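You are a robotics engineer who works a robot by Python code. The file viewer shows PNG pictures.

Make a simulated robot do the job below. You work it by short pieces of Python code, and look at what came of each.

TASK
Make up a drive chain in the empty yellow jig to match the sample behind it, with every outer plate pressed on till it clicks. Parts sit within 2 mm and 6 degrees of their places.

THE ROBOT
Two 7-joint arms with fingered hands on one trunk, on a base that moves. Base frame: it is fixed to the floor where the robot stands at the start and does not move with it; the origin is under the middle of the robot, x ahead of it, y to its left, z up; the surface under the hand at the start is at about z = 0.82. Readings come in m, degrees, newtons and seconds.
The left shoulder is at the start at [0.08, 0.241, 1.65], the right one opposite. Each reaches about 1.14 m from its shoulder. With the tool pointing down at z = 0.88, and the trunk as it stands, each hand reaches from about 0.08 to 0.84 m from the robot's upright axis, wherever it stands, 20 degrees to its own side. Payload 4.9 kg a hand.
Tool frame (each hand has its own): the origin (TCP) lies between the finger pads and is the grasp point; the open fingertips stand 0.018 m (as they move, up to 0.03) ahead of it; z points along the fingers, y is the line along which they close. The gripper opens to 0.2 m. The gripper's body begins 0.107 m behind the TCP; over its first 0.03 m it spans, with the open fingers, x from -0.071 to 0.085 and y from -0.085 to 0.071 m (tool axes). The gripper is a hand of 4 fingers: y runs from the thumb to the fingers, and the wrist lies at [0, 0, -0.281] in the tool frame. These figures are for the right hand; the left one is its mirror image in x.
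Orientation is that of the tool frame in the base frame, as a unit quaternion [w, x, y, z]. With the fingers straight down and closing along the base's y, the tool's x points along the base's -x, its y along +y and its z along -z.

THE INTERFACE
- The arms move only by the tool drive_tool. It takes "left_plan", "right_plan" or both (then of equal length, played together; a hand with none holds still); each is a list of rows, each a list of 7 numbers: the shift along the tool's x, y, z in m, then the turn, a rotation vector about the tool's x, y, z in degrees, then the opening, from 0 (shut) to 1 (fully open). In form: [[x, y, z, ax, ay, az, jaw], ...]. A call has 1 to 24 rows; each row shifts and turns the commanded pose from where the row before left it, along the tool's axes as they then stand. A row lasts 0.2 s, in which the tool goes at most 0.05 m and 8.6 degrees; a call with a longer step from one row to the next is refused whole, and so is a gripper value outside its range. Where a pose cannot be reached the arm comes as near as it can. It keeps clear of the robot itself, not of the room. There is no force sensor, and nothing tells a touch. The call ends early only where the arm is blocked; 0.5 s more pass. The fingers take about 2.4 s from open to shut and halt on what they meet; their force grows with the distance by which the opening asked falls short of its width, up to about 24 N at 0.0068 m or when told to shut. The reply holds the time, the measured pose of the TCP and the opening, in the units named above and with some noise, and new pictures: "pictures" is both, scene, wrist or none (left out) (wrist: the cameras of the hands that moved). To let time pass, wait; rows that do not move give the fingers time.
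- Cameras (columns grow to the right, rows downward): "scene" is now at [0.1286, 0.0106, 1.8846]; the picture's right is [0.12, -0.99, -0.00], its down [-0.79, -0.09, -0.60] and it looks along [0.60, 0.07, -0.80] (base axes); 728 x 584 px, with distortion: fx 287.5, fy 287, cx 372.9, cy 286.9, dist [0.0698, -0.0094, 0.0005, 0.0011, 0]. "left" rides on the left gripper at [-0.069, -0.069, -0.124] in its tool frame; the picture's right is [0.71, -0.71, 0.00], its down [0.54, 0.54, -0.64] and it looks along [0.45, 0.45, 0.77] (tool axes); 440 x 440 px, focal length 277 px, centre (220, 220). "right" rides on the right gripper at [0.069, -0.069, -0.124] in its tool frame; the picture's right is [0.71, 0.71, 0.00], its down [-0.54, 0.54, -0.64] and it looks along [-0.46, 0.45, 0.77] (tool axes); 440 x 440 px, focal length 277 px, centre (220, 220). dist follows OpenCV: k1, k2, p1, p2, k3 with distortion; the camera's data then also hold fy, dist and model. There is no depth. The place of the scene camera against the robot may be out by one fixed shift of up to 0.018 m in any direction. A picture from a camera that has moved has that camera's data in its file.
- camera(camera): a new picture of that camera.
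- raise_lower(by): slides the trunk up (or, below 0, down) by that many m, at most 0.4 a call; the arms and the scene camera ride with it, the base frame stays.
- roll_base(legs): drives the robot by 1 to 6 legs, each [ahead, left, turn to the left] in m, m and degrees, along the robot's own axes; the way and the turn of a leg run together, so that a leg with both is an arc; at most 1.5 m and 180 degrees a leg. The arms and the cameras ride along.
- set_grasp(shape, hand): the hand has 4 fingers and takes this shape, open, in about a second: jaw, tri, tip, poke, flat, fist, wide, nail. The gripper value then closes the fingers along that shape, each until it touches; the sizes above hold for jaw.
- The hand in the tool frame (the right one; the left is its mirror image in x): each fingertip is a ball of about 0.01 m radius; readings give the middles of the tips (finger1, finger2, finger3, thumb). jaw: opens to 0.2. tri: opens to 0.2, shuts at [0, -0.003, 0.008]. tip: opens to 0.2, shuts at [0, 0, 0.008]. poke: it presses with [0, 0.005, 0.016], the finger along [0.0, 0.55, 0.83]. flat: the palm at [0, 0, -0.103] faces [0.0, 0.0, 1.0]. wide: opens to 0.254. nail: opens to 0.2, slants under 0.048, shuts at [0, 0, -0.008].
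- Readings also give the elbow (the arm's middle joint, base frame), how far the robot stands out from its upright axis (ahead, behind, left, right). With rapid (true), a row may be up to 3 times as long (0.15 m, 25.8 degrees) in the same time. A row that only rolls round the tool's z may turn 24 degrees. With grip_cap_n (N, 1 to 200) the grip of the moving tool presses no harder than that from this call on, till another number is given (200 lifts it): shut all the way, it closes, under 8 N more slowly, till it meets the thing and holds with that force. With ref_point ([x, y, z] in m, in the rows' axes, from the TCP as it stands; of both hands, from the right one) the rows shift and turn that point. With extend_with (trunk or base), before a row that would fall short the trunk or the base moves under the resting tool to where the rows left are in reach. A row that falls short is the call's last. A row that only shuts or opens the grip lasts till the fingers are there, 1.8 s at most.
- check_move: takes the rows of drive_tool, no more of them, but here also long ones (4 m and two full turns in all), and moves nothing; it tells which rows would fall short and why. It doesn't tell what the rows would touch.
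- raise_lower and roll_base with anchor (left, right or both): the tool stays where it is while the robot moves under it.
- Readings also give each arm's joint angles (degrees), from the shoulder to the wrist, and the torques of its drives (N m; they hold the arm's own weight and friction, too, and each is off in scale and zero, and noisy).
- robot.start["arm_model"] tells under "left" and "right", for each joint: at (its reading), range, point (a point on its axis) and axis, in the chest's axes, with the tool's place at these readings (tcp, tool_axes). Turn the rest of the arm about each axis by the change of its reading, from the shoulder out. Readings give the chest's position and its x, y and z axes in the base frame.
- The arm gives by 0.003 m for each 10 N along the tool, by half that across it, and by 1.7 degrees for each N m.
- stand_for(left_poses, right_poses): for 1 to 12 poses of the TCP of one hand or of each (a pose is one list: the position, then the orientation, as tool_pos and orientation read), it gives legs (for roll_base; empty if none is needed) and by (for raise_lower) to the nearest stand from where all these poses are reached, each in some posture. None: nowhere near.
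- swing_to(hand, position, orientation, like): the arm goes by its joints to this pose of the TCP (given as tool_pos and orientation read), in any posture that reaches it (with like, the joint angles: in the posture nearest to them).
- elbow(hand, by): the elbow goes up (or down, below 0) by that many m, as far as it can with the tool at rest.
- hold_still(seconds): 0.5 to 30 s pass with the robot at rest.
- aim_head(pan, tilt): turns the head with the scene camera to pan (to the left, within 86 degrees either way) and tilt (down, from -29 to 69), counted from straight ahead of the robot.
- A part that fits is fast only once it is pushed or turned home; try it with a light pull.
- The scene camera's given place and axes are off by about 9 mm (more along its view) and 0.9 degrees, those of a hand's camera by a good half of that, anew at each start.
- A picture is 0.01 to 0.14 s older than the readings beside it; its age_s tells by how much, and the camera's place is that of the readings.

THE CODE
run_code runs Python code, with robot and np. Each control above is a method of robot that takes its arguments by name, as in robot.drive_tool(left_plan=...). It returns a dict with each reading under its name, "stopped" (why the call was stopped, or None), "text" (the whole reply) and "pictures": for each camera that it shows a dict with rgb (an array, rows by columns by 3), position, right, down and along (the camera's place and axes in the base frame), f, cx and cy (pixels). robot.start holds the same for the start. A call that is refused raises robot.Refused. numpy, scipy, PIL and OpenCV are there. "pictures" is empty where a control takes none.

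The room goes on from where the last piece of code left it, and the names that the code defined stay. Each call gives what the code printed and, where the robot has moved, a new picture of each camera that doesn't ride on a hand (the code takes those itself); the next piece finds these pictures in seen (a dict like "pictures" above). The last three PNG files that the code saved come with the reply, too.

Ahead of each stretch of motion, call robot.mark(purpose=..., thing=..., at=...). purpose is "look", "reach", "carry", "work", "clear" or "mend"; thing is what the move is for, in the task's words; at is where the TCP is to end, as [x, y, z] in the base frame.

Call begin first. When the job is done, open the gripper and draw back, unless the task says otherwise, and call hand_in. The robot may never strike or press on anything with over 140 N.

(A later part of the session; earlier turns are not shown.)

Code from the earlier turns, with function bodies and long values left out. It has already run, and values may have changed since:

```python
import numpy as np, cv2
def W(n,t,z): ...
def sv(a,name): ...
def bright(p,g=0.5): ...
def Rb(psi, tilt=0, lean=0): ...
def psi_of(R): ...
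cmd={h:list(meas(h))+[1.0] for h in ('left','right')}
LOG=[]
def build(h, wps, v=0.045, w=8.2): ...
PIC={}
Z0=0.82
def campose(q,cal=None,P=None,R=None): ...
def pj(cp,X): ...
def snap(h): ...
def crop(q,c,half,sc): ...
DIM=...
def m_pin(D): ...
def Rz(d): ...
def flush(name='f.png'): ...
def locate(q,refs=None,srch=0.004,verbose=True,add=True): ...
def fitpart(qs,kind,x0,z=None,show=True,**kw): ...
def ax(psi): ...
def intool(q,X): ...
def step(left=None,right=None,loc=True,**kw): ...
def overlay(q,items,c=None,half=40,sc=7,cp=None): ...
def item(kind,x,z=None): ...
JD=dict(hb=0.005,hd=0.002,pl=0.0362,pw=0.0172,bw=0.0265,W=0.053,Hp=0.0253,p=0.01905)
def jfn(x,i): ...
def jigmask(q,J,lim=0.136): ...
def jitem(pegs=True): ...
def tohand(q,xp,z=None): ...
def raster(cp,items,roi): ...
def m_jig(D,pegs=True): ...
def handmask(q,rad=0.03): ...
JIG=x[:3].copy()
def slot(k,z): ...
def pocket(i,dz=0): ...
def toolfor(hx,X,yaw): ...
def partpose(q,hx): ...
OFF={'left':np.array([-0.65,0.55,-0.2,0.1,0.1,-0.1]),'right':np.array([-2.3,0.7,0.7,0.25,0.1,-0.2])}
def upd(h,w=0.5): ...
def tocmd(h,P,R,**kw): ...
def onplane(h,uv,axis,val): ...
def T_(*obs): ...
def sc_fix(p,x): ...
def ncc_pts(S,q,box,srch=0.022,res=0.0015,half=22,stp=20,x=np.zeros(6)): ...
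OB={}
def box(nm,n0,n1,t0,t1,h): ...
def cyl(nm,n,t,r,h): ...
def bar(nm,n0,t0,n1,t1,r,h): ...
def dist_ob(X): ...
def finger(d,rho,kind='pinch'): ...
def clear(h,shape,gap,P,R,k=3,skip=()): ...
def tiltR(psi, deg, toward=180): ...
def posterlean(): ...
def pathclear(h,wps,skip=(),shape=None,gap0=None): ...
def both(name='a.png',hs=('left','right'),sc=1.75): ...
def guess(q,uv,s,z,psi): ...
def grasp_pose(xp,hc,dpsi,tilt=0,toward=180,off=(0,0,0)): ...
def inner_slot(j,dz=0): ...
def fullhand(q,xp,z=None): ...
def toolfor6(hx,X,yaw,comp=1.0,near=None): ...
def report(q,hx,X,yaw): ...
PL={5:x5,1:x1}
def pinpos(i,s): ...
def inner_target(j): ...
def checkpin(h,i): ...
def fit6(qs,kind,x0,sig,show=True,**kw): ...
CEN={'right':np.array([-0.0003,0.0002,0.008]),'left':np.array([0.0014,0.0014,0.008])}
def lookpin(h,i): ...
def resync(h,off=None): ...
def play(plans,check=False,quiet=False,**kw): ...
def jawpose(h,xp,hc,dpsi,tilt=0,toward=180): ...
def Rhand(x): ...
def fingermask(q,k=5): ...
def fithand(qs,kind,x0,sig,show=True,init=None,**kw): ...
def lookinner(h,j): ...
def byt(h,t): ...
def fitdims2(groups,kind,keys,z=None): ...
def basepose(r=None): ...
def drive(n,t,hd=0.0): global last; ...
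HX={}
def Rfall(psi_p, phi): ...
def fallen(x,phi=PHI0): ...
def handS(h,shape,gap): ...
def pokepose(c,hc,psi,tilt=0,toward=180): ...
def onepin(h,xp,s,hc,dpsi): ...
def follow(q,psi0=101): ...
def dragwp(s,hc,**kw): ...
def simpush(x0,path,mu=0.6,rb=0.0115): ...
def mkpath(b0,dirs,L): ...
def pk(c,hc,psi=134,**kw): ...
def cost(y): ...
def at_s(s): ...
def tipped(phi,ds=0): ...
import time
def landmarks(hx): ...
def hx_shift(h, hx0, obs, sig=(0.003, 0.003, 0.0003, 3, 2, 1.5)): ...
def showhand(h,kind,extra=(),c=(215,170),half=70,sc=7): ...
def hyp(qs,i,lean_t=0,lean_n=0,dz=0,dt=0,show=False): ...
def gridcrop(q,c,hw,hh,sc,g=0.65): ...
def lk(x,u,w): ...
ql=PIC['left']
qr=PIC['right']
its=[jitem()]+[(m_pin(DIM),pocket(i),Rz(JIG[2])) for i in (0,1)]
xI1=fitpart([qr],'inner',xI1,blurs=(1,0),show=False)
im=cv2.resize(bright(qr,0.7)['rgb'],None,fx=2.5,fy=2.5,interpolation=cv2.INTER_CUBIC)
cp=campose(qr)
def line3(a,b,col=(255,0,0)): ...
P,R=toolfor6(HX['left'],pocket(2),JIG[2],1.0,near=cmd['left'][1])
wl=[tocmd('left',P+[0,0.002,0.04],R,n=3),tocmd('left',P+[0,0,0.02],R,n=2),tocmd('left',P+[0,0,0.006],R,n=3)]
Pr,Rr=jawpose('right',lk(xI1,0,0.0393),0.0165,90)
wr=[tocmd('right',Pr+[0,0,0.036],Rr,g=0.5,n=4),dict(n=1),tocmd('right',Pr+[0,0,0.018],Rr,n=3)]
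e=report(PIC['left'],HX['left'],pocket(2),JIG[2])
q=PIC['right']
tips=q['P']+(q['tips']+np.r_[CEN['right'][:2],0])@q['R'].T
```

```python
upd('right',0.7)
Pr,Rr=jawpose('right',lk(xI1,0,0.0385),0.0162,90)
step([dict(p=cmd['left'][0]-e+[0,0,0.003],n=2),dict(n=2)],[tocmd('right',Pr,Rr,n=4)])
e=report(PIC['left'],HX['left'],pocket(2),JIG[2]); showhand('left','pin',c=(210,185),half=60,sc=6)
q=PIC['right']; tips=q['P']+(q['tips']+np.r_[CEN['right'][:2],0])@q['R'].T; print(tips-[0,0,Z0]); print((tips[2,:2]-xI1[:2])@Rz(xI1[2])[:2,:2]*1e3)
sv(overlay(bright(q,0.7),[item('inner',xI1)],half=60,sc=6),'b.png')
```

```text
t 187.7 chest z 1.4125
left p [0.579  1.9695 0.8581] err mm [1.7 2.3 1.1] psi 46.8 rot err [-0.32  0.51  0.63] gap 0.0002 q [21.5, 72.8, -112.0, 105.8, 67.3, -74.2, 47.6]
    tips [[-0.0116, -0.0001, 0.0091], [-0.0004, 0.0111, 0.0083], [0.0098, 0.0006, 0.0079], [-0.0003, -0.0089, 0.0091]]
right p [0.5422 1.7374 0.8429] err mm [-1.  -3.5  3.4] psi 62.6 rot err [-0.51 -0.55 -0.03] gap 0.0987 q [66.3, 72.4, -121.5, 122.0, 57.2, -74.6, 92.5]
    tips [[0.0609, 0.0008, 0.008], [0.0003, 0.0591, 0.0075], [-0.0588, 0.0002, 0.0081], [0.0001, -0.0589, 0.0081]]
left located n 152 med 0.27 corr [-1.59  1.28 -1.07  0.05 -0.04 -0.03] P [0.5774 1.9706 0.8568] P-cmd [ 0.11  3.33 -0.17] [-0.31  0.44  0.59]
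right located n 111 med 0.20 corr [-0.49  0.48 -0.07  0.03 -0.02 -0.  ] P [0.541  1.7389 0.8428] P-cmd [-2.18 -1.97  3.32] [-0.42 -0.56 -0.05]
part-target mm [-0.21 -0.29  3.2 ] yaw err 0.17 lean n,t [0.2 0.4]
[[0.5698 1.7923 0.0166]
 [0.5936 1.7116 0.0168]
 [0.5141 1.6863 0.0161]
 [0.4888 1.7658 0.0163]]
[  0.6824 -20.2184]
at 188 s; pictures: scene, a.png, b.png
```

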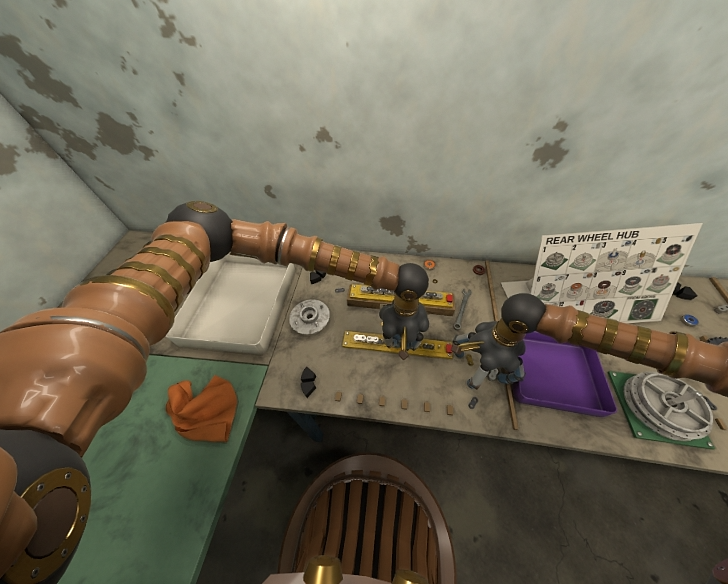

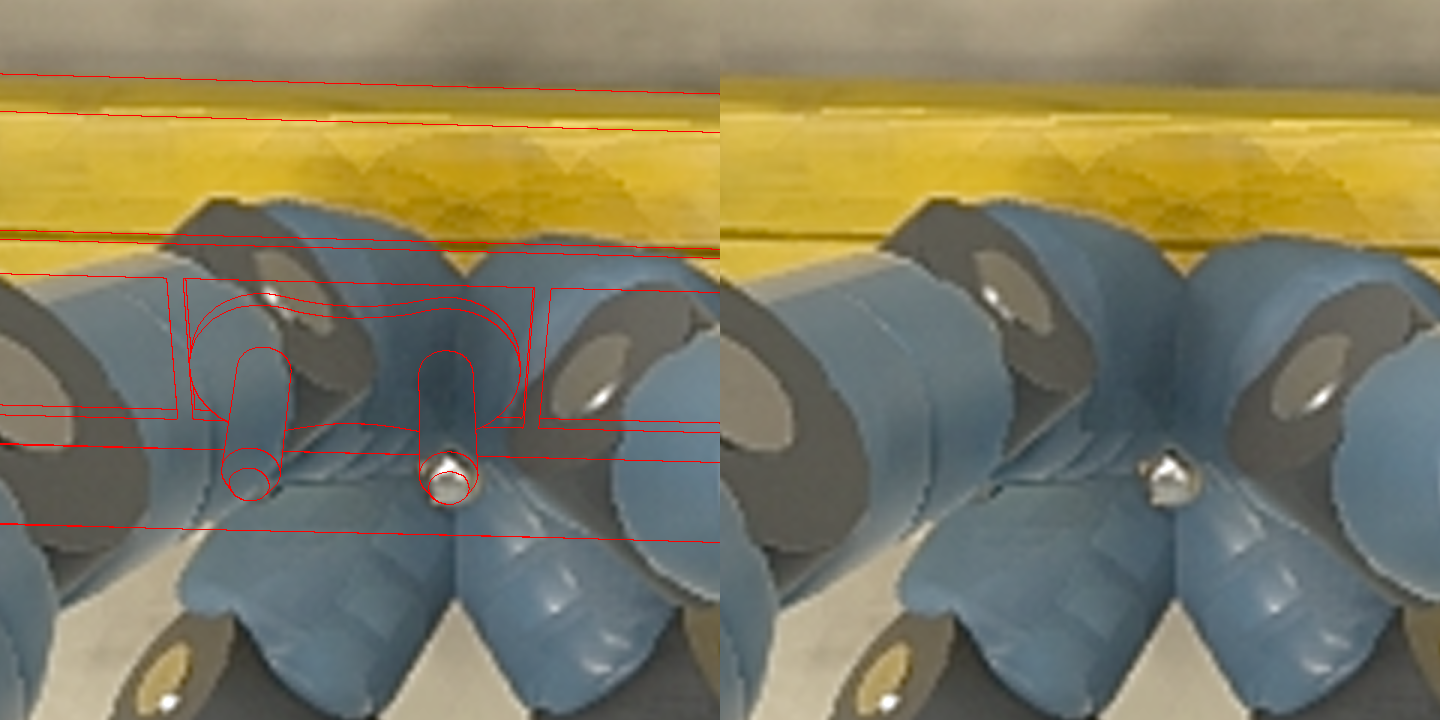

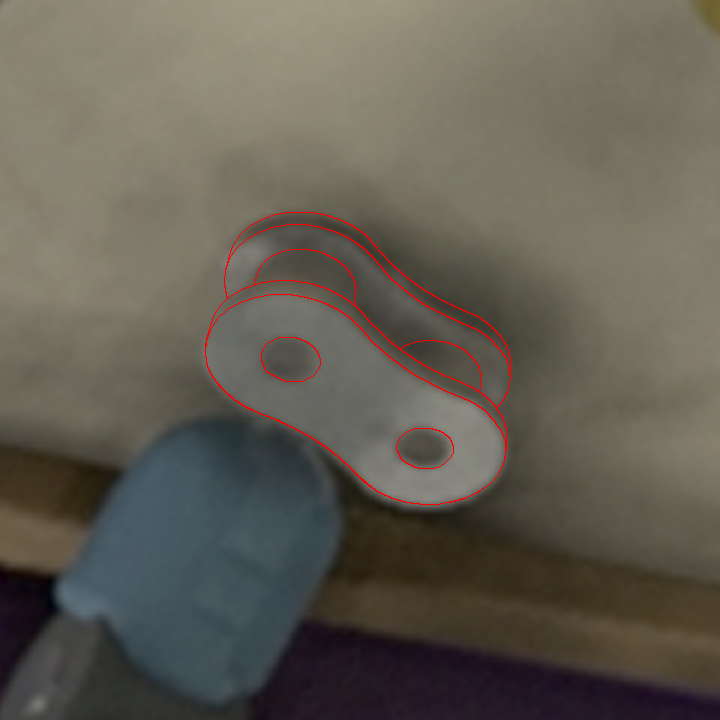

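```python
step([dict(p=cmd['left'][0]-e*[0.7,0.7,1]-[0,0,0.0002],n=2),dict(n=1),dict(g=0.17,n=3)],[dict(g=0.4),dict(g=0.33),dict(g=0.26),dict(g=0.21,p=cmd['right'][0]+ax(xI1[2]+90)*0.002,n=3)])
x=lookpin('left',2)
xI1b=fitpart([PIC['right']],'inner',lk(xI1,0,0.027),blurs=(2,1,0)); flush()
```

```text
t 191.0 chest z 1.4125
left p [0.5802 1.97   0.854 ] err mm [2.8 2.5 0.5] psi 46.8 rot err [-0.32  0.51  0.63] gap 0.0338 q [21.5, 72.5, -112.2, 105.4, 67.1, -74.0, 47.4]
    tips [[-0.0262, 0.0005, 0.0074], [0.0001, 0.0277, 0.0091], [0.0269, 0.0001, 0.0081], [0.0001, -0.0271, 0.0075]]
right p [0.5421 1.7387 0.8433] err mm [-2.  -3.9  3.8] psi 62.6 rot err [-0.34 -0.53 -0.03] gap 0.0419 q [66.2, 72.2, -121.4, 121.9, 57.1, -74.6, 92.5]
    tips [[0.03, -0.0008, 0.0073], [-0.0013, 0.0317, 0.0076], [-0.0309, -0.0003, 0.0079], [-0.0002, -0.0296, 0.0079]]
left located n 182 med 0.29 corr [-1.95  0.93 -0.37 -0.03  0.02 -0.04] P [0.5777 1.9705 0.8537] P-cmd [0.3  3.1  0.13] [-0.32  0.52  0.58]
right located n 19 med 0.93 corr [ 0.46  0.51  0.31  0.    0.01 -0.04] P [0.5419 1.7404 0.8429] P-cmd [-2.25 -2.25  3.42] [-0.33 -0.56 -0.08]
pin [0.5813 1.9606 0.8295] yaw, lean n,t [91.8 -8.8 -0.3] sd [0.2  0.08 0.27 0.43 0.35 0.35] rms 11.8
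[1.3769 0.2981 1.2122]
inner [  0.5354   1.7297 -22.3731] sd [0.05 0.07 0.27] rms 7.1
at 191 s; pictures: scene, a.png, f.png
```

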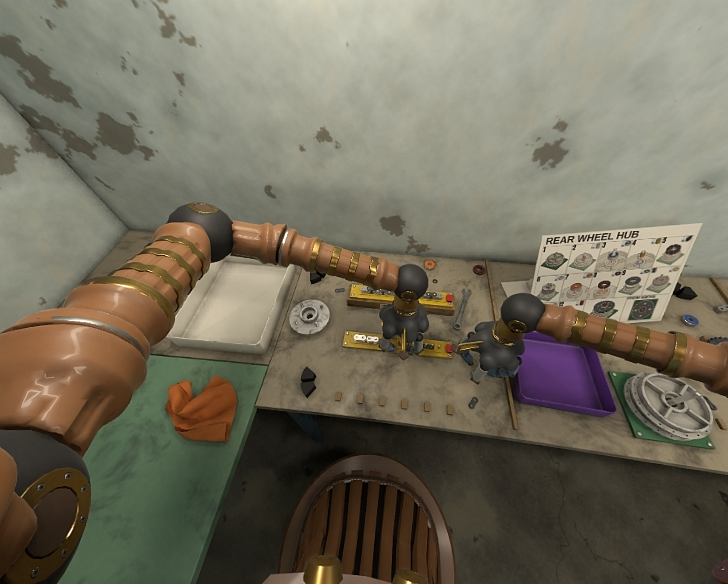

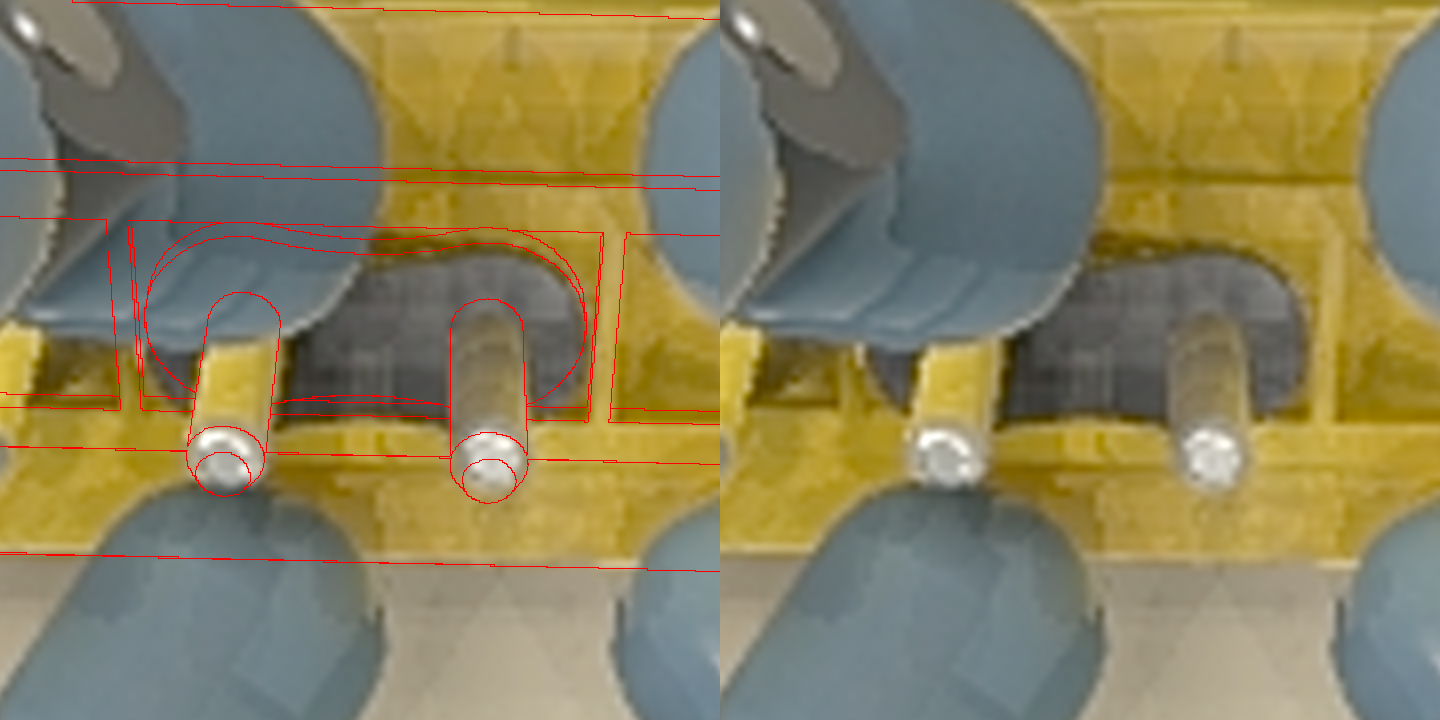

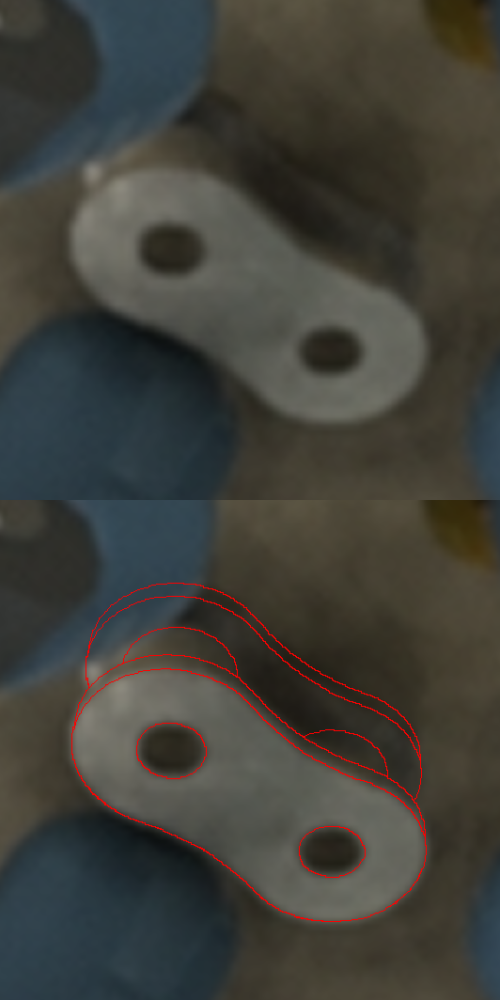

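```python
def linkob(nm,x,r=0.00905,h=0.0144):
    for s in (-1,1): c=lk(x,s*DIM['p']/2,0); cyl(nm+str(s),c[0],c[1],r,h)
def unob(nm):
    for s in (-1,1): OB.pop(nm+str(s),None)
xI1=xI1b; upd('right',0.4); linkob('I',xI1)
Pr,Rr=jawpose('right',xI1,0.0148,135); Pm,Rm=jawpose('right',lk(xI1,0,0.004),0.0195,105)
wr=[tocmd('right',Pm,Rm,g=0.22,n=3),tocmd('right',Pr+[0,0,0.004],Rr,g=0.21),tocmd('right',Pr,Rr,n=2)]
for p,R,g in build('right',wr): print(clear('right','jaw',g*0.2,p+OFF['right'][:3]*1e-3,R))
unob('I')
```

```text
[(3.1, 'I-1'), (3.2, 'I1'), (14.6, 'ptray'), ('low', 5.5)]
[(2.1, 'I-1'), (4.9, 'I1'), (11.7, 'ptray'), ('low', 6.6)]
[(2.6, 'I-1'), (4.7, 'I1'), (9.1, 'ptray'), ('low', 7.7)]
[(1.8, 'I-1'), (4.2, 'I1'), (8.2, 'ptray'), ('low', 7.6)]
[(2.5, 'I-1'), (4.6, 'I1'), (7.8, 'ptray'), ('low', 7.4)]
[(3.8, 'I-1'), (4.9, 'I1'), (8.1, 'ptray'), ('low', 7.1)]
[(4.8, 'I1'), (5.4, 'I-1'), (9.2, 'ptray'), ('low', 7.0)]
[(4.4, 'I1'), (5.0, 'I-1'), (8.3, 'ptray'), ('low', 5.0)]
[(4.3, 'I1'), (4.8, 'I-1'), (7.3, 'ptray'), ('low', 3.0)]
at 191 s; pictures: none, as the robot has not moved
```

```python
upd('left',1)
def jigpose(h,X,hc,psi): R=Rb(psi); return np.r_[X[:2],X[2]+hc]-R@CEN[h],R
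P,R=jigpose('left',pocket(2),0.0131,45.5)
robot.mark(purpose='mend',thing='pin link on the rim',at=list(W(*P)))
wl=[tocmd('left',P+[0,0,0.003],R,n=3),tocmd('left',P,R,n=2),dict(n=1),dict(g=0.11),dict(g=0.08,n=2)]
step(wl,wr,grip_cap_n=5)
x=lookpin('left',2)
xI1=fitpart([PIC['right']],'inner',xI1,blurs=(1,0)); flush(); print(intool(PIC['right'],np.r_[xI1[:2],Z0])*1e3)
```

```text
t 193.3 chest z 1.4125
left p [0.5791 1.9588 0.85  ] err mm [1.5 1.5 0.7] psi 45.6 rot err [-0.25  0.27  0.67] gap 0.0262 q [19.9, 72.1, -112.3, 104.8, 65.7, -74.1, 47.7]
    tips [[-0.0232, -0.0013, 0.0083], [0.0032, 0.024, 0.0083], [0.0237, 0.0027, 0.0072], [0.0003, -0.0219, 0.0081]]
right p [0.5355 1.7284 0.8409] err mm [-2.  -3.5  2.9] psi 112.7 rot err [-0.46 -0.4  -0.06] gap 0.0424 q [60.8, 82.1, -128.1, 122.4, 60.1, -63.7, 48.7]
    tips [[0.0312, -0.0004, 0.0089], [-0.0013, 0.0317, 0.0076], [-0.0309, -0.0003, 0.0079], [-0.0002, -0.0296, 0.0079]]
left located n 166 med 0.25 corr [-2.27  1.29 -0.41 -0.03 -0.04  0.12] P [0.5777 1.9601 0.8495] P-cmd [0.09 2.91 0.21] [-0.38  0.28  0.76]
right located n 26 med 0.37 corr [ 0.39 -0.05 -0.37  0.01  0.01 -0.03] P [0.5354 1.7292 0.8405] P-cmd [-2.04 -2.64  2.47] [-0.46 -0.44 -0.11]
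pin [0.5815 1.9604 0.8291] yaw, lean n,t [91.9 -9.   0.1] sd [0.22 0.1  0.32 0.48 0.46 0.41] rms 14.4
[1.6439 0.0398 0.8171]
inner [  0.5359   1.73   -23.0962] sd [0.03 0.03 0.16] rms 5.8
[ 0.4927  0.7334 22.0007]
at 193 s; pictures: scene, a.png, f.png
```

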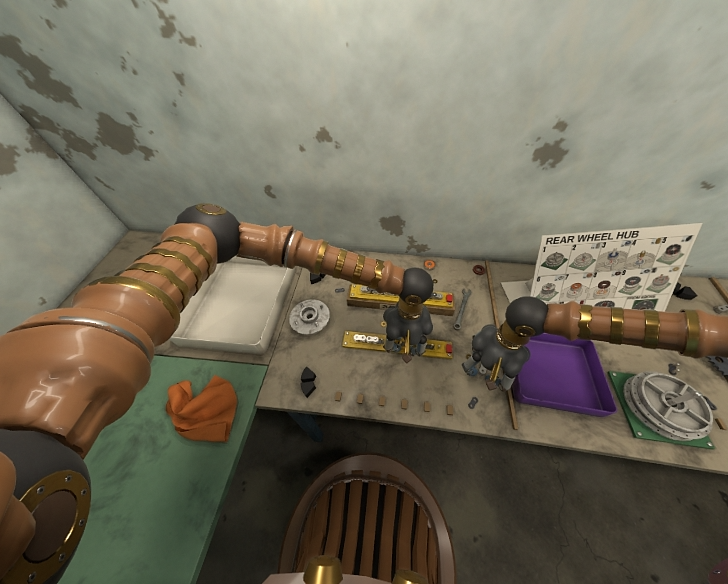

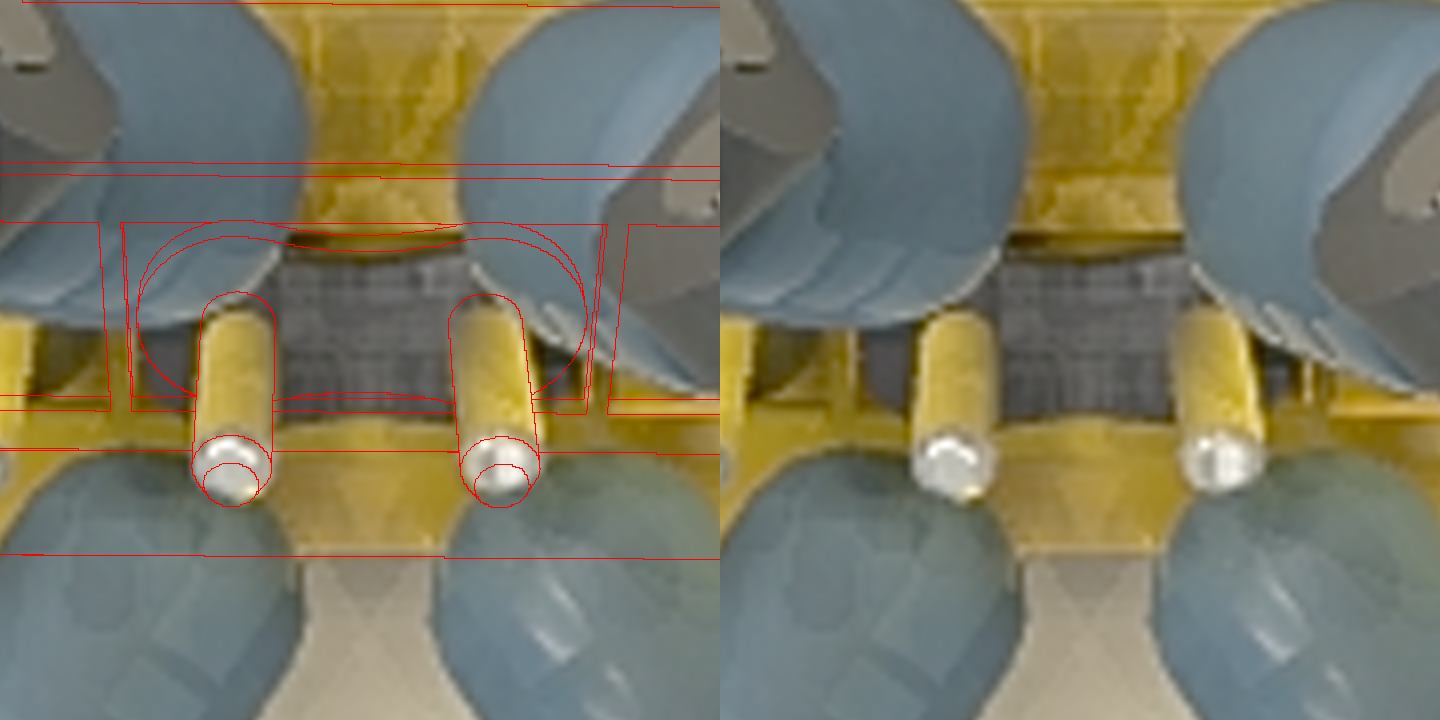

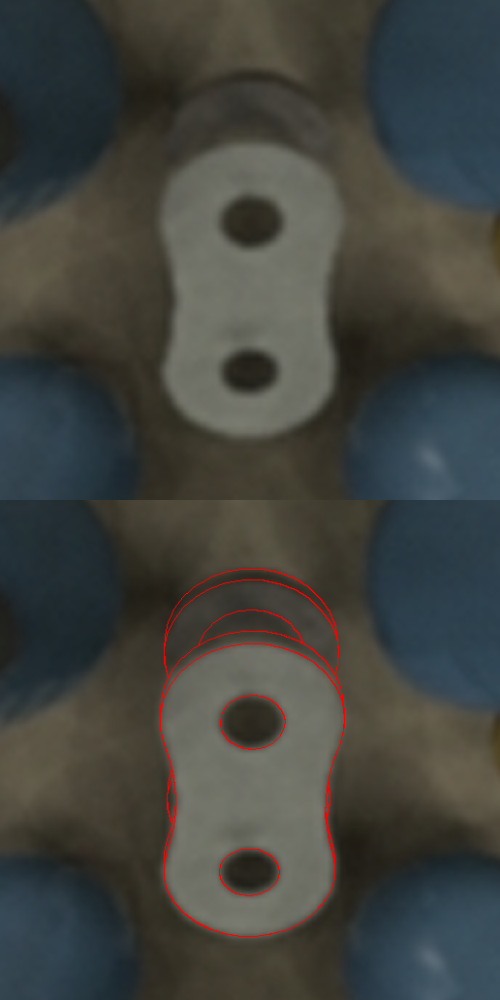

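```python
step([dict(p=cmd['left'][0]+[0,0,0.0024],n=4),dict(n=3)],[dict(g=0.0,n=7)],grip_cap_n=6)
x=lookpin('left',2)
HX['right']=fithand([PIC['right']],'inner',fullhand(PIC['right'],xI1),np.array([.002,.002,.002,5,4,4]),band=2); flush()
```

```text
t 196.2 chest z 1.4125
left p [0.5795 1.9597 0.8502] err mm [ 1.9  2.5 -1.5] psi 45.8 rot err [-0.42  0.28  0.9 ] gap 0.0264 q [19.9, 72.2, -112.2, 104.9, 65.7, -74.3, 47.8]
    tips [[-0.0226, -0.003, 0.0077], [0.0037, 0.0224, 0.008], [0.0225, 0.0025, 0.0078], [0.0003, -0.0219, 0.0081]]
right p [0.5353 1.7282 0.8413] err mm [-2.2 -3.6  3.3] psi 112.6 rot err [-0.46 -0.4  -0.22] gap 0.0235 q [60.8, 82.0, -128.1, 122.5, 60.0, -63.7, 48.9]
    tips [[0.0209, 0.0006, 0.0083], [0.0001, 0.0207, 0.0085], [-0.0225, 0.0001, 0.0082], [-0.0002, -0.0216, 0.0077]]
left located n 231 med 0.18 corr [-2.34  0.13 -0.3   0.07  0.03 -0.04] P [0.5777 1.9601 0.8501] P-cmd [ 0.1   2.89 -1.6 ] [-0.37  0.31  0.81]
right located n 66 med 0.37 corr [ 1.02  0.98 -0.71 -0.02  0.01  0.06] P [0.5354 1.7301 0.8403] P-cmd [-2.1  -1.74  2.3 ] [-0.49 -0.47 -0.14]
pin [0.5809 1.9604 0.8298] yaw, lean n,t [91.1 -7.9  0.5] sd [0.25 0.09 0.32 0.48 0.48 0.38] rms 14.7
[1.0668 0.0247 1.4423]
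in hand [-1.14  0.48 21.13] [45.8  0.6  0.2] sd [0.04 0.03 0.78 0.19 0.88 0.36] rms 4.4
at 196 s; pictures: scene, a.png, f.png
```

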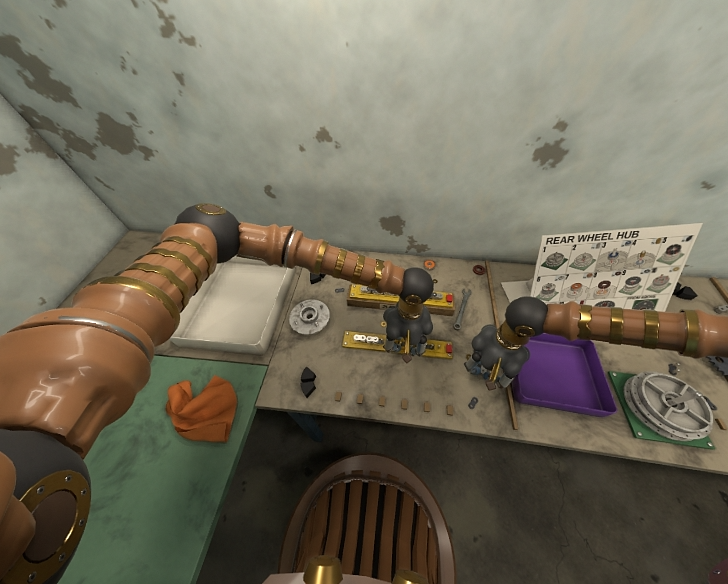

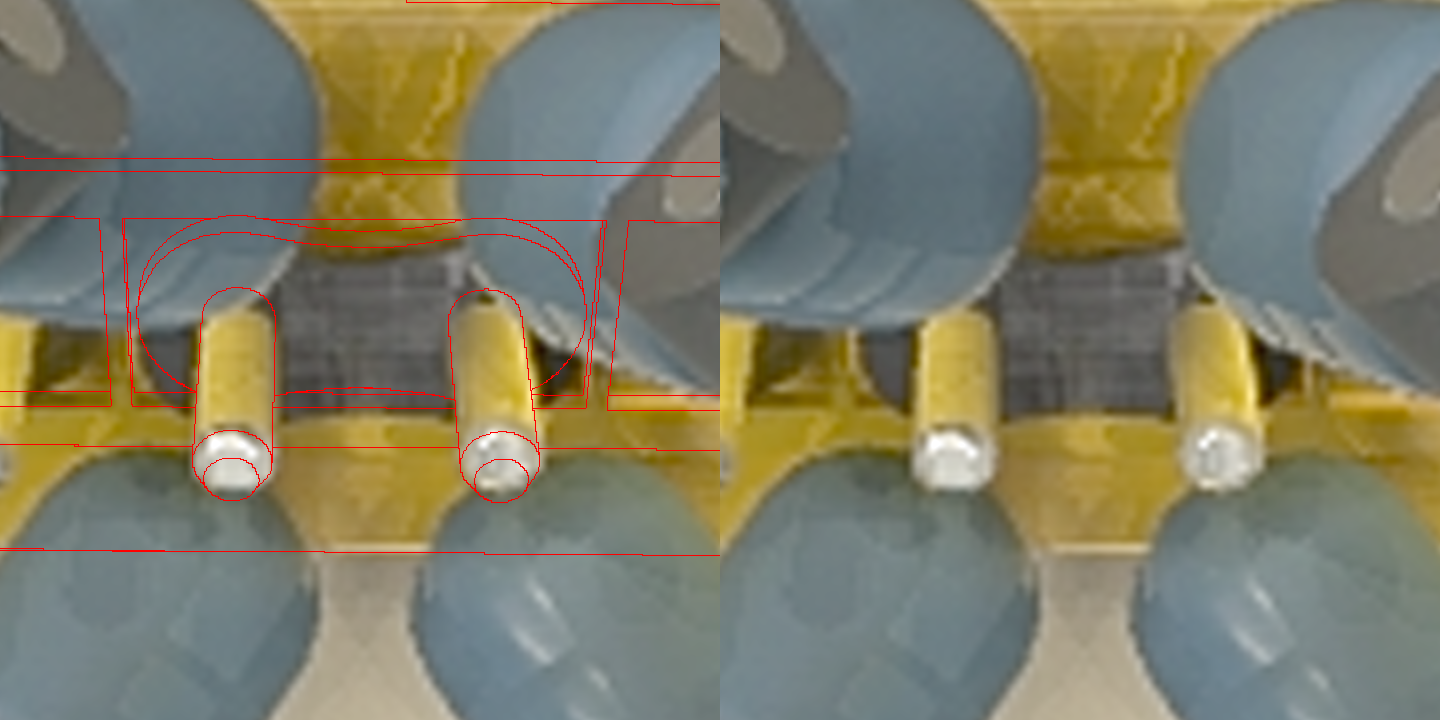

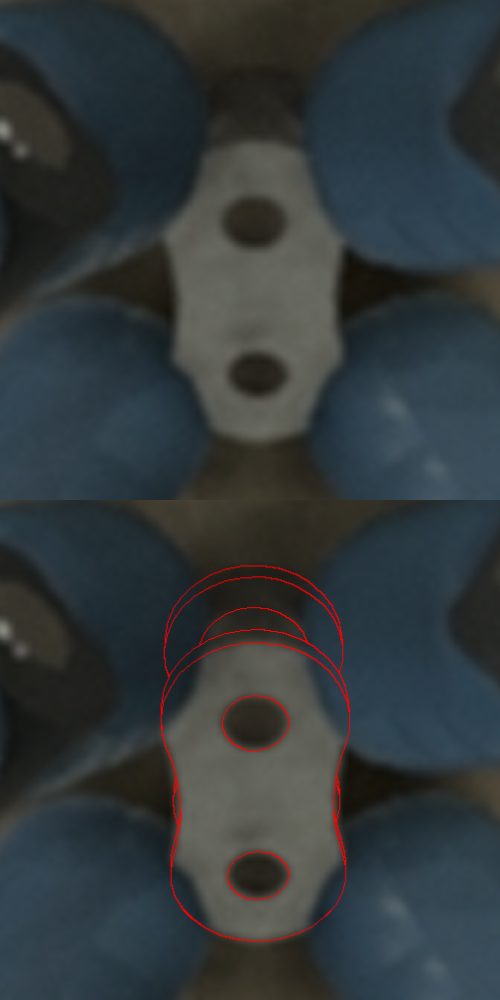

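```python
step([dict(g=0.165,n=2),dict(p=cmd['left'][0]+[0,0,0.0003],n=1),dict(g=0.11),dict(g=0.08,n=2)],grip_cap_n=4)
x=lookpin('left',2); print(PIC['left']['P'][2]-0.008-pocket(2)[2])
```

```text
t 199.0 chest z 1.4125
left p [0.5799 1.9602 0.8521] err mm [2.3 3.  0.1] psi 45.7 rot err [-0.33  0.35  0.79] gap 0.0196 q [19.9, 72.3, -112.1, 105.0, 65.8, -74.4, 47.7]
    tips [[-0.0177, -0.0005, 0.0056], [-0.0002, 0.0163, 0.0059], [0.0166, -0.0002, 0.0063], [-0.0001, -0.0174, 0.0059]]
left located n 285 med 0.23 corr [-2.25  0.51 -0.94 -0.01 -0.06 -0.04] P [0.5777 1.9603 0.8516] P-cmd [ 0.12  3.08 -0.35] [-0.38  0.24  0.69]
pin [0.58   1.9604 0.8287] yaw, lean n,t [89.7 -1.6  1.4] sd [0.37 0.32 0.47 0.92 0.63 1.01] rms 11.4
[0.1128 0.0326 0.3833]
0.015322332189310894
at 199 s; pictures: scene, a.png
```

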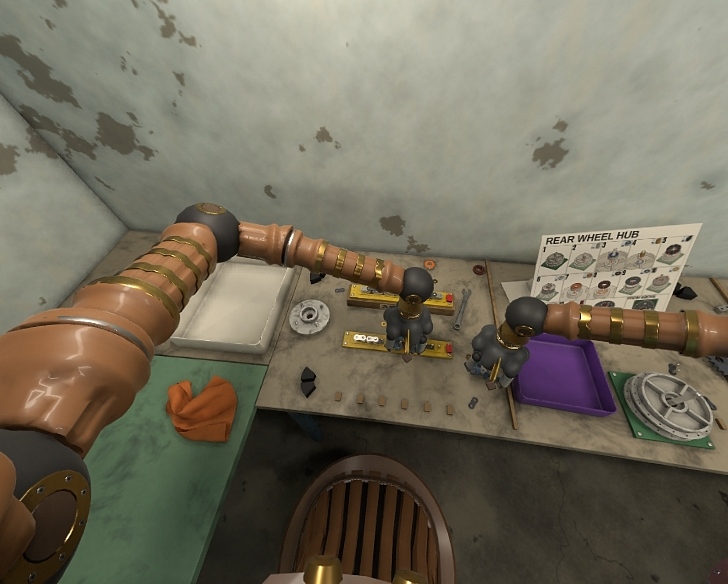

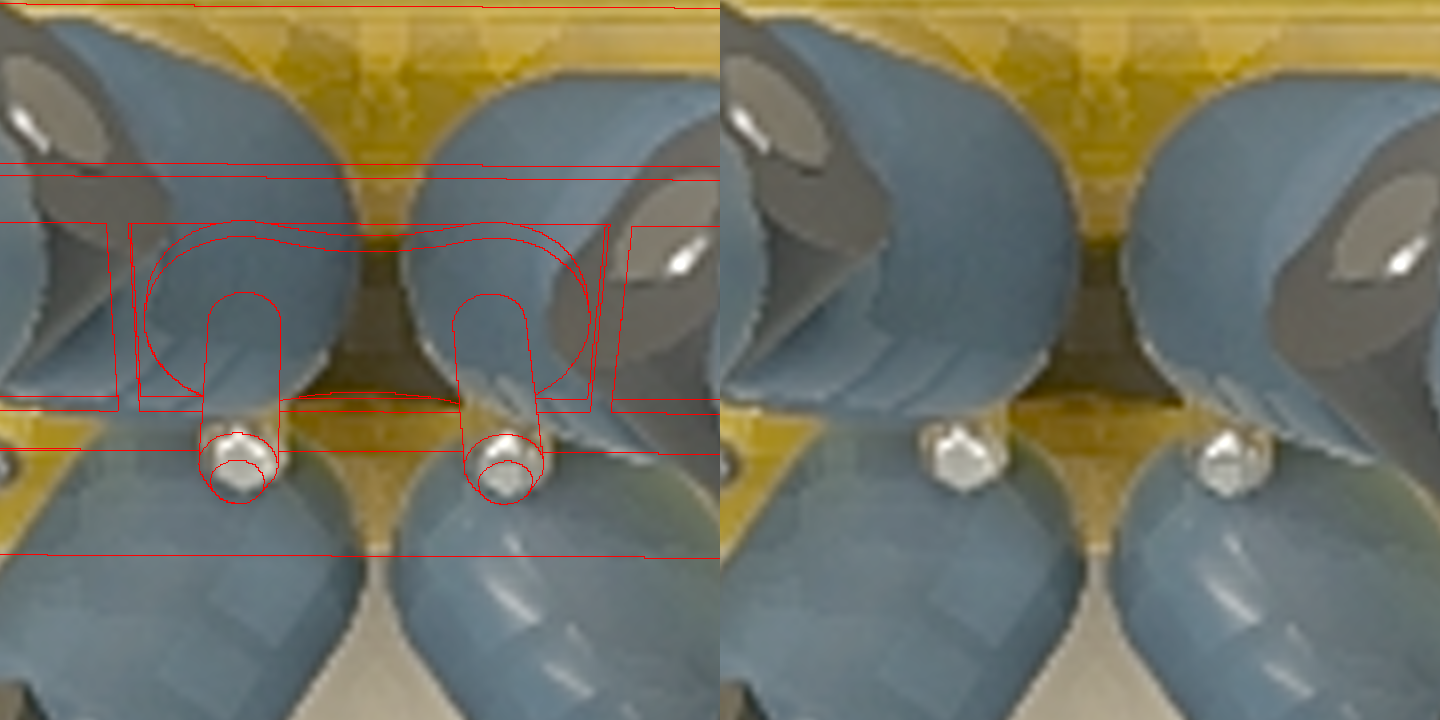

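```python
step([dict(g=0.17,n=2)],[dict(p=cmd['right'][0]+[0,0,0.012],n=2)])
x=lookpin('left',2); PL[2]=np.r_[x[:2],x[3]]
HX['right']=fithand([PIC['right']],'inner',HX['right'],np.array([.002,.002,.003,5,5,5]),band=2); flush()
```

```text
t 199.9 chest z 1.4125
left p [0.5798 1.9602 0.8522] err mm [2.2 3.  0.2] psi 45.7 rot err [-0.33  0.35  0.79] gap 0.027 q [19.9, 72.3, -112.1, 105.0, 65.8, -74.4, 47.7]
    tips [[-0.0211, 0.0003, 0.0061], [-0.0004, 0.0191, 0.0058], [0.0185, -0.0002, 0.0059], [-0.0006, -0.0194, 0.0074]]
right p [0.535  1.7276 0.8532] err mm [-2.5 -4.3  3.2] psi 112.6 rot err [-0.46 -0.4  -0.22] gap 0.0234 q [61.1, 83.0, -127.2, 123.6, 61.0, -64.4, 48.9]
    tips [[0.0209, 0.0006, 0.0083], [0.0001, 0.0207, 0.0085], [-0.0225, 0.0001, 0.0082], [-0.0002, -0.0216, 0.0077]]
left located n 298 med 0.20 corr [-2.2   0.49 -0.95  0.01 -0.05 -0.01] P [0.5776 1.9603 0.8517] P-cmd [ 0.02  3.06 -0.27] [-0.36  0.26  0.71]
right located n 123 med 0.32 corr [ 0.25  0.5  -0.79 -0.02 -0.03  0.02] P [0.5349 1.7298 0.8527] P-cmd [-2.53 -2.03  2.73] [-0.46 -0.53 -0.11]
pin [0.5794 1.9608 0.8289] yaw, lean n,t [89.4 -1.3  0.1] sd [0.28 0.13 0.35 0.56 0.59 0.48] rms 14.2
[-0.5134  0.4709  0.5871]
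in hand [-0.91  0.5  21.26] [45.9  0.3  0.2] sd [0.04 0.03 0.68 0.21 0.99 0.38] rms 5.0
at 200 s; pictures: scene, a.png, f.png
```

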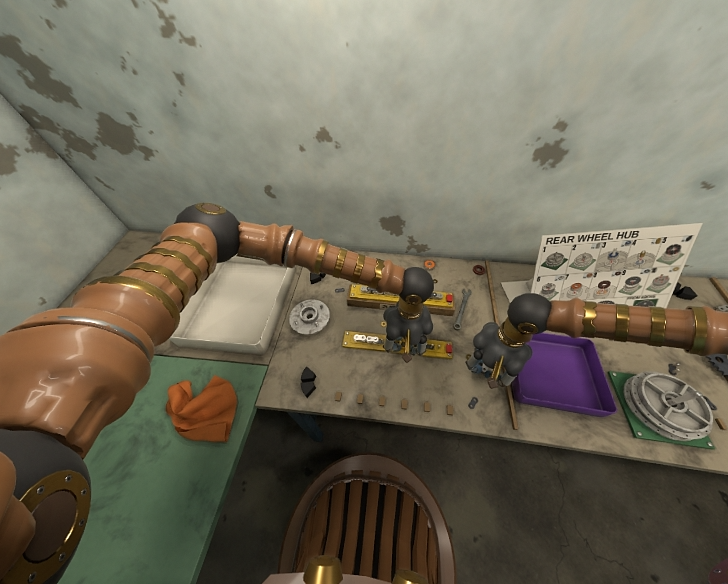

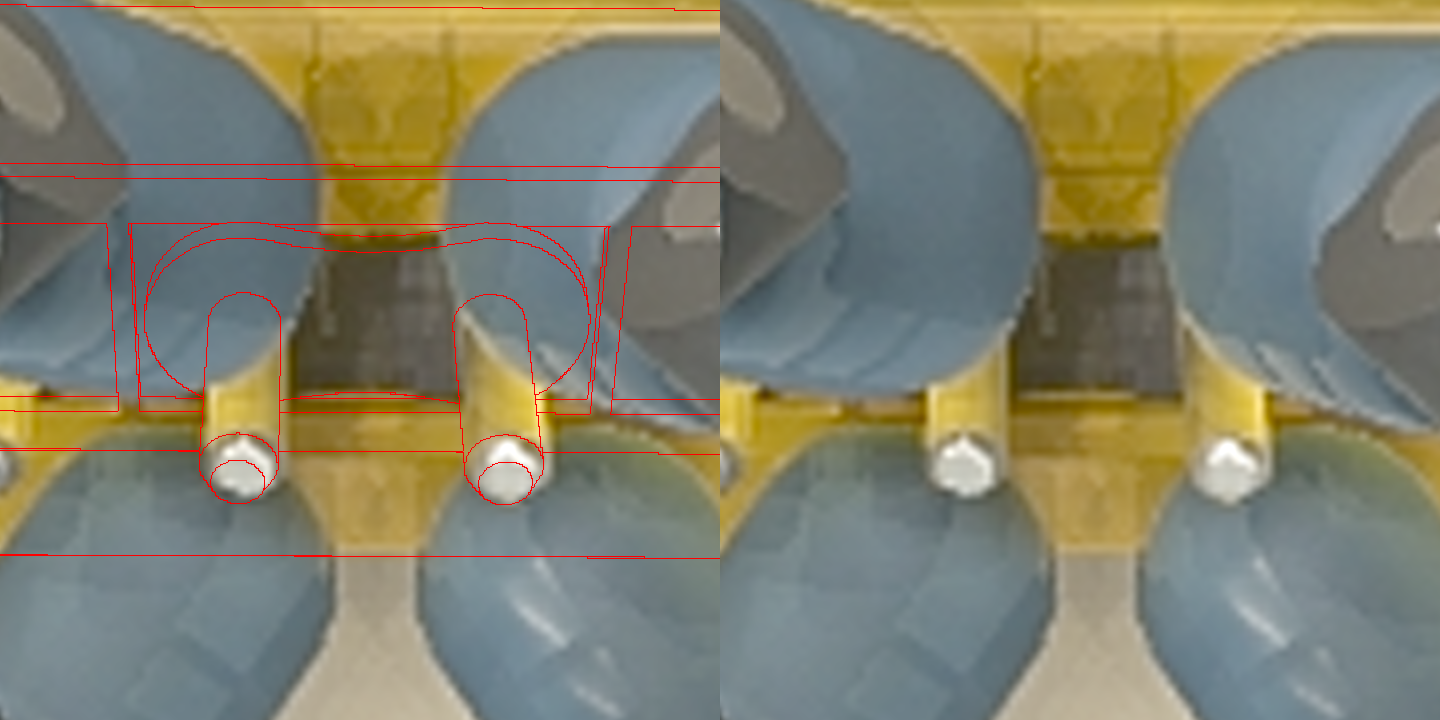

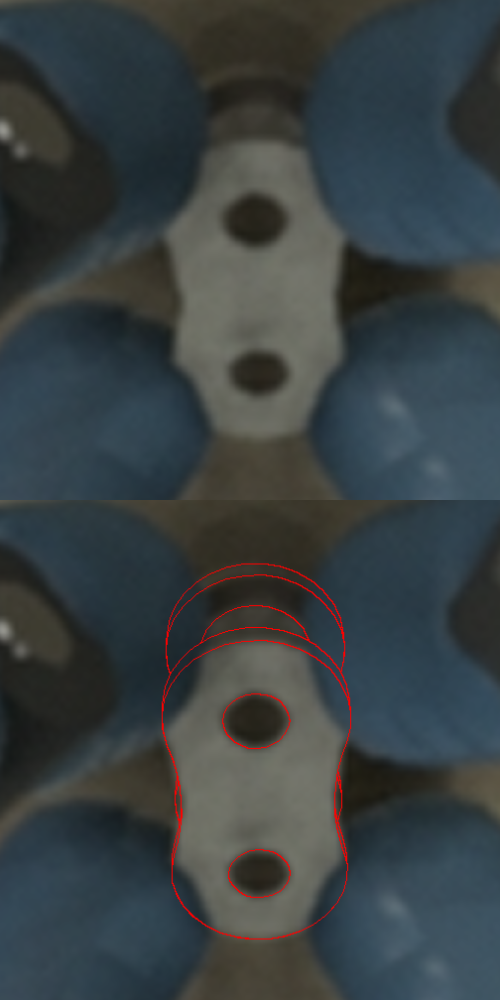

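```python
upd('left',0.7)
hp=slot(-4.5,JD['hb'])
P,R=jigpose('left',hp,0.0178,45.5)
robot.mark(purpose='mend',thing='pin link on the rib',at=list(W(*P)))
wl=[dict(p=cmd['left'][0]+[0,0,0.003],n=2),dict(n=1),tocmd('left',P,R,v=0.02),dict(n=1)]
wr=[dict(p=cmd['right'][0]+[-0.002,0,0.05],n=2),dict(p=cmd['right'][0]+[-0.005,-0.05,0.075],R=Rb(95))]
pathclear('right',wr,gap0=0.02)
step(wl,wr)
x=lookpin('left',0); q=PIC['left']; print((q['P']+q['R']@CEN['left']-hp)*1e3)
```

```text
right path clearance (35.5, 'ptray', 'row', 0, 'of', 5) low 40.1
t 202.1 chest z 1.413
left p [0.5817 1.8916 0.8545] err mm [3.3 1.1 0.2] psi 45.5 rot err [-0.28  0.09  0.64] gap 0.0345 q [11.3, 70.9, -108.4, 98.3, 67.5, -75.7, 48.6]
    tips [[-0.0264, -0.0001, 0.0075], [-0.0003, 0.0265, 0.0076], [0.0264, 0.0002, 0.0082], [0.0004, -0.0262, 0.0081]]
right p [0.5293 1.6796 0.93  ] err mm [-3.2 -2.3  5. ] psi 95.2 rot err [-0.71 -0.2   0.19] gap 0.0233 q [69.5, 88.8, -120.6, 129.7, 67.6, -68.3, 59.9]
    tips [[0.0209, 0.0006, 0.0083], [0.0001, 0.0207, 0.0085], [-0.0225, 0.0001, 0.0082], [-0.0002, -0.0216, 0.0077]]
left located n 59 med 0.26 corr [-2.32  1.98 -0.78  0.03  0.03 -0.06] P [0.5788 1.8938 0.8544] P-cmd [0.35 3.3  0.16] [-0.23  0.17  0.64]
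right located n 84 med 0.19 corr [-0.16  0.18 -0.41  0.02 -0.02  0.02] P [0.529  1.6809 0.9294] P-cmd [-3.48 -0.95  4.39] [-0.69 -0.2   0.22]
pin [0.5811 1.8864 0.8293] yaw, lean n,t [91.2 -0.9 -4.2] sd [0.26 0.1  0.36 0.57 0.41 0.4 ] rms 12.3
[0.5267 2.3477 0.954 ]
[ 0.2704  0.2405 18.1153]
at 202 s; pictures: scene, a.png
```

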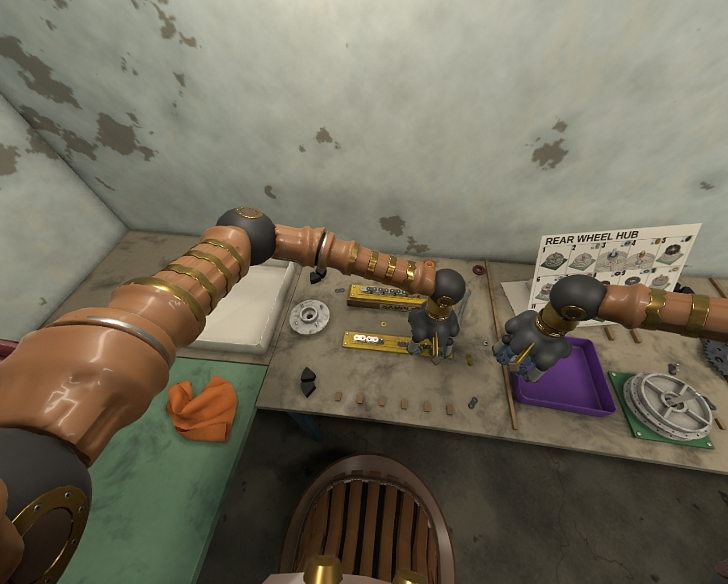

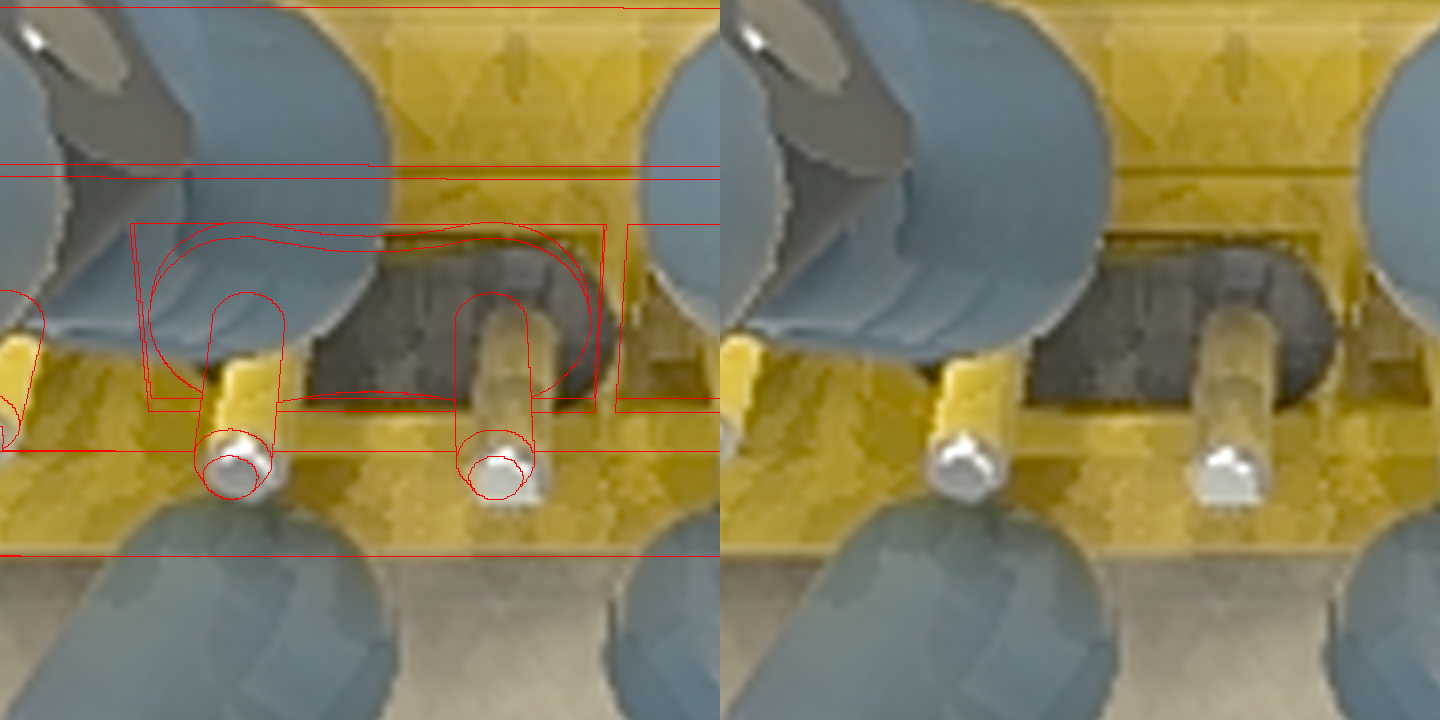

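```python
p0=cmd['left'][0].copy()
step([dict(g=0.05,n=3),dict(p=p0+[-0.0003,-0.0026,-0.0005],n=3),dict(n=1),dict(g=0.17,n=3)],grip_cap_n=4)
time.sleep(0.5); locate(snap('left'),add=False)
x=lookpin('left',0); q=PIC['left']; print((q['P']+q['R']@CEN['left']-hp)*1e3)
```

```text
t 205.6 chest z 1.4118
left p [0.5804 1.8909 0.8544] err mm [2.2 3.  0.6] psi 45.5 rot err [-0.28  0.09  0.64] gap 0.0345 q [10.9, 71.4, -108.7, 98.1, 67.9, -75.2, 48.9]
    tips [[-0.0273, 0.0001, 0.0083], [0.0, 0.0277, 0.0079], [0.0264, 0.0002, 0.0082], [0.0, -0.027, 0.0078]]
left located n 142 med 0.34 corr [-2.12  0.83 -0.47  0.05 -0.07  0.01] P [0.5789 1.8917 0.8534] P-cmd [ 0.79  3.79 -0.33] [-0.23  0.08  0.64]
left located n 220 med 0.16 corr [-2.11  0.83 -0.5   0.06 -0.07  0.02] P [0.5789 1.8917 0.8534] P-cmd [ 0.8   3.79 -0.37] [-0.22  0.08  0.65]
pin [0.5809 1.8857 0.8296] yaw, lean n,t [91.3 -1.8 -4. ] sd [0.2  0.08 0.28 0.48 0.38 0.34] rms 11.6
[0.3334 1.5872 1.3012]
[ 0.4341 -1.8663 17.0956]
at 206 s; pictures: scene, a.png
```

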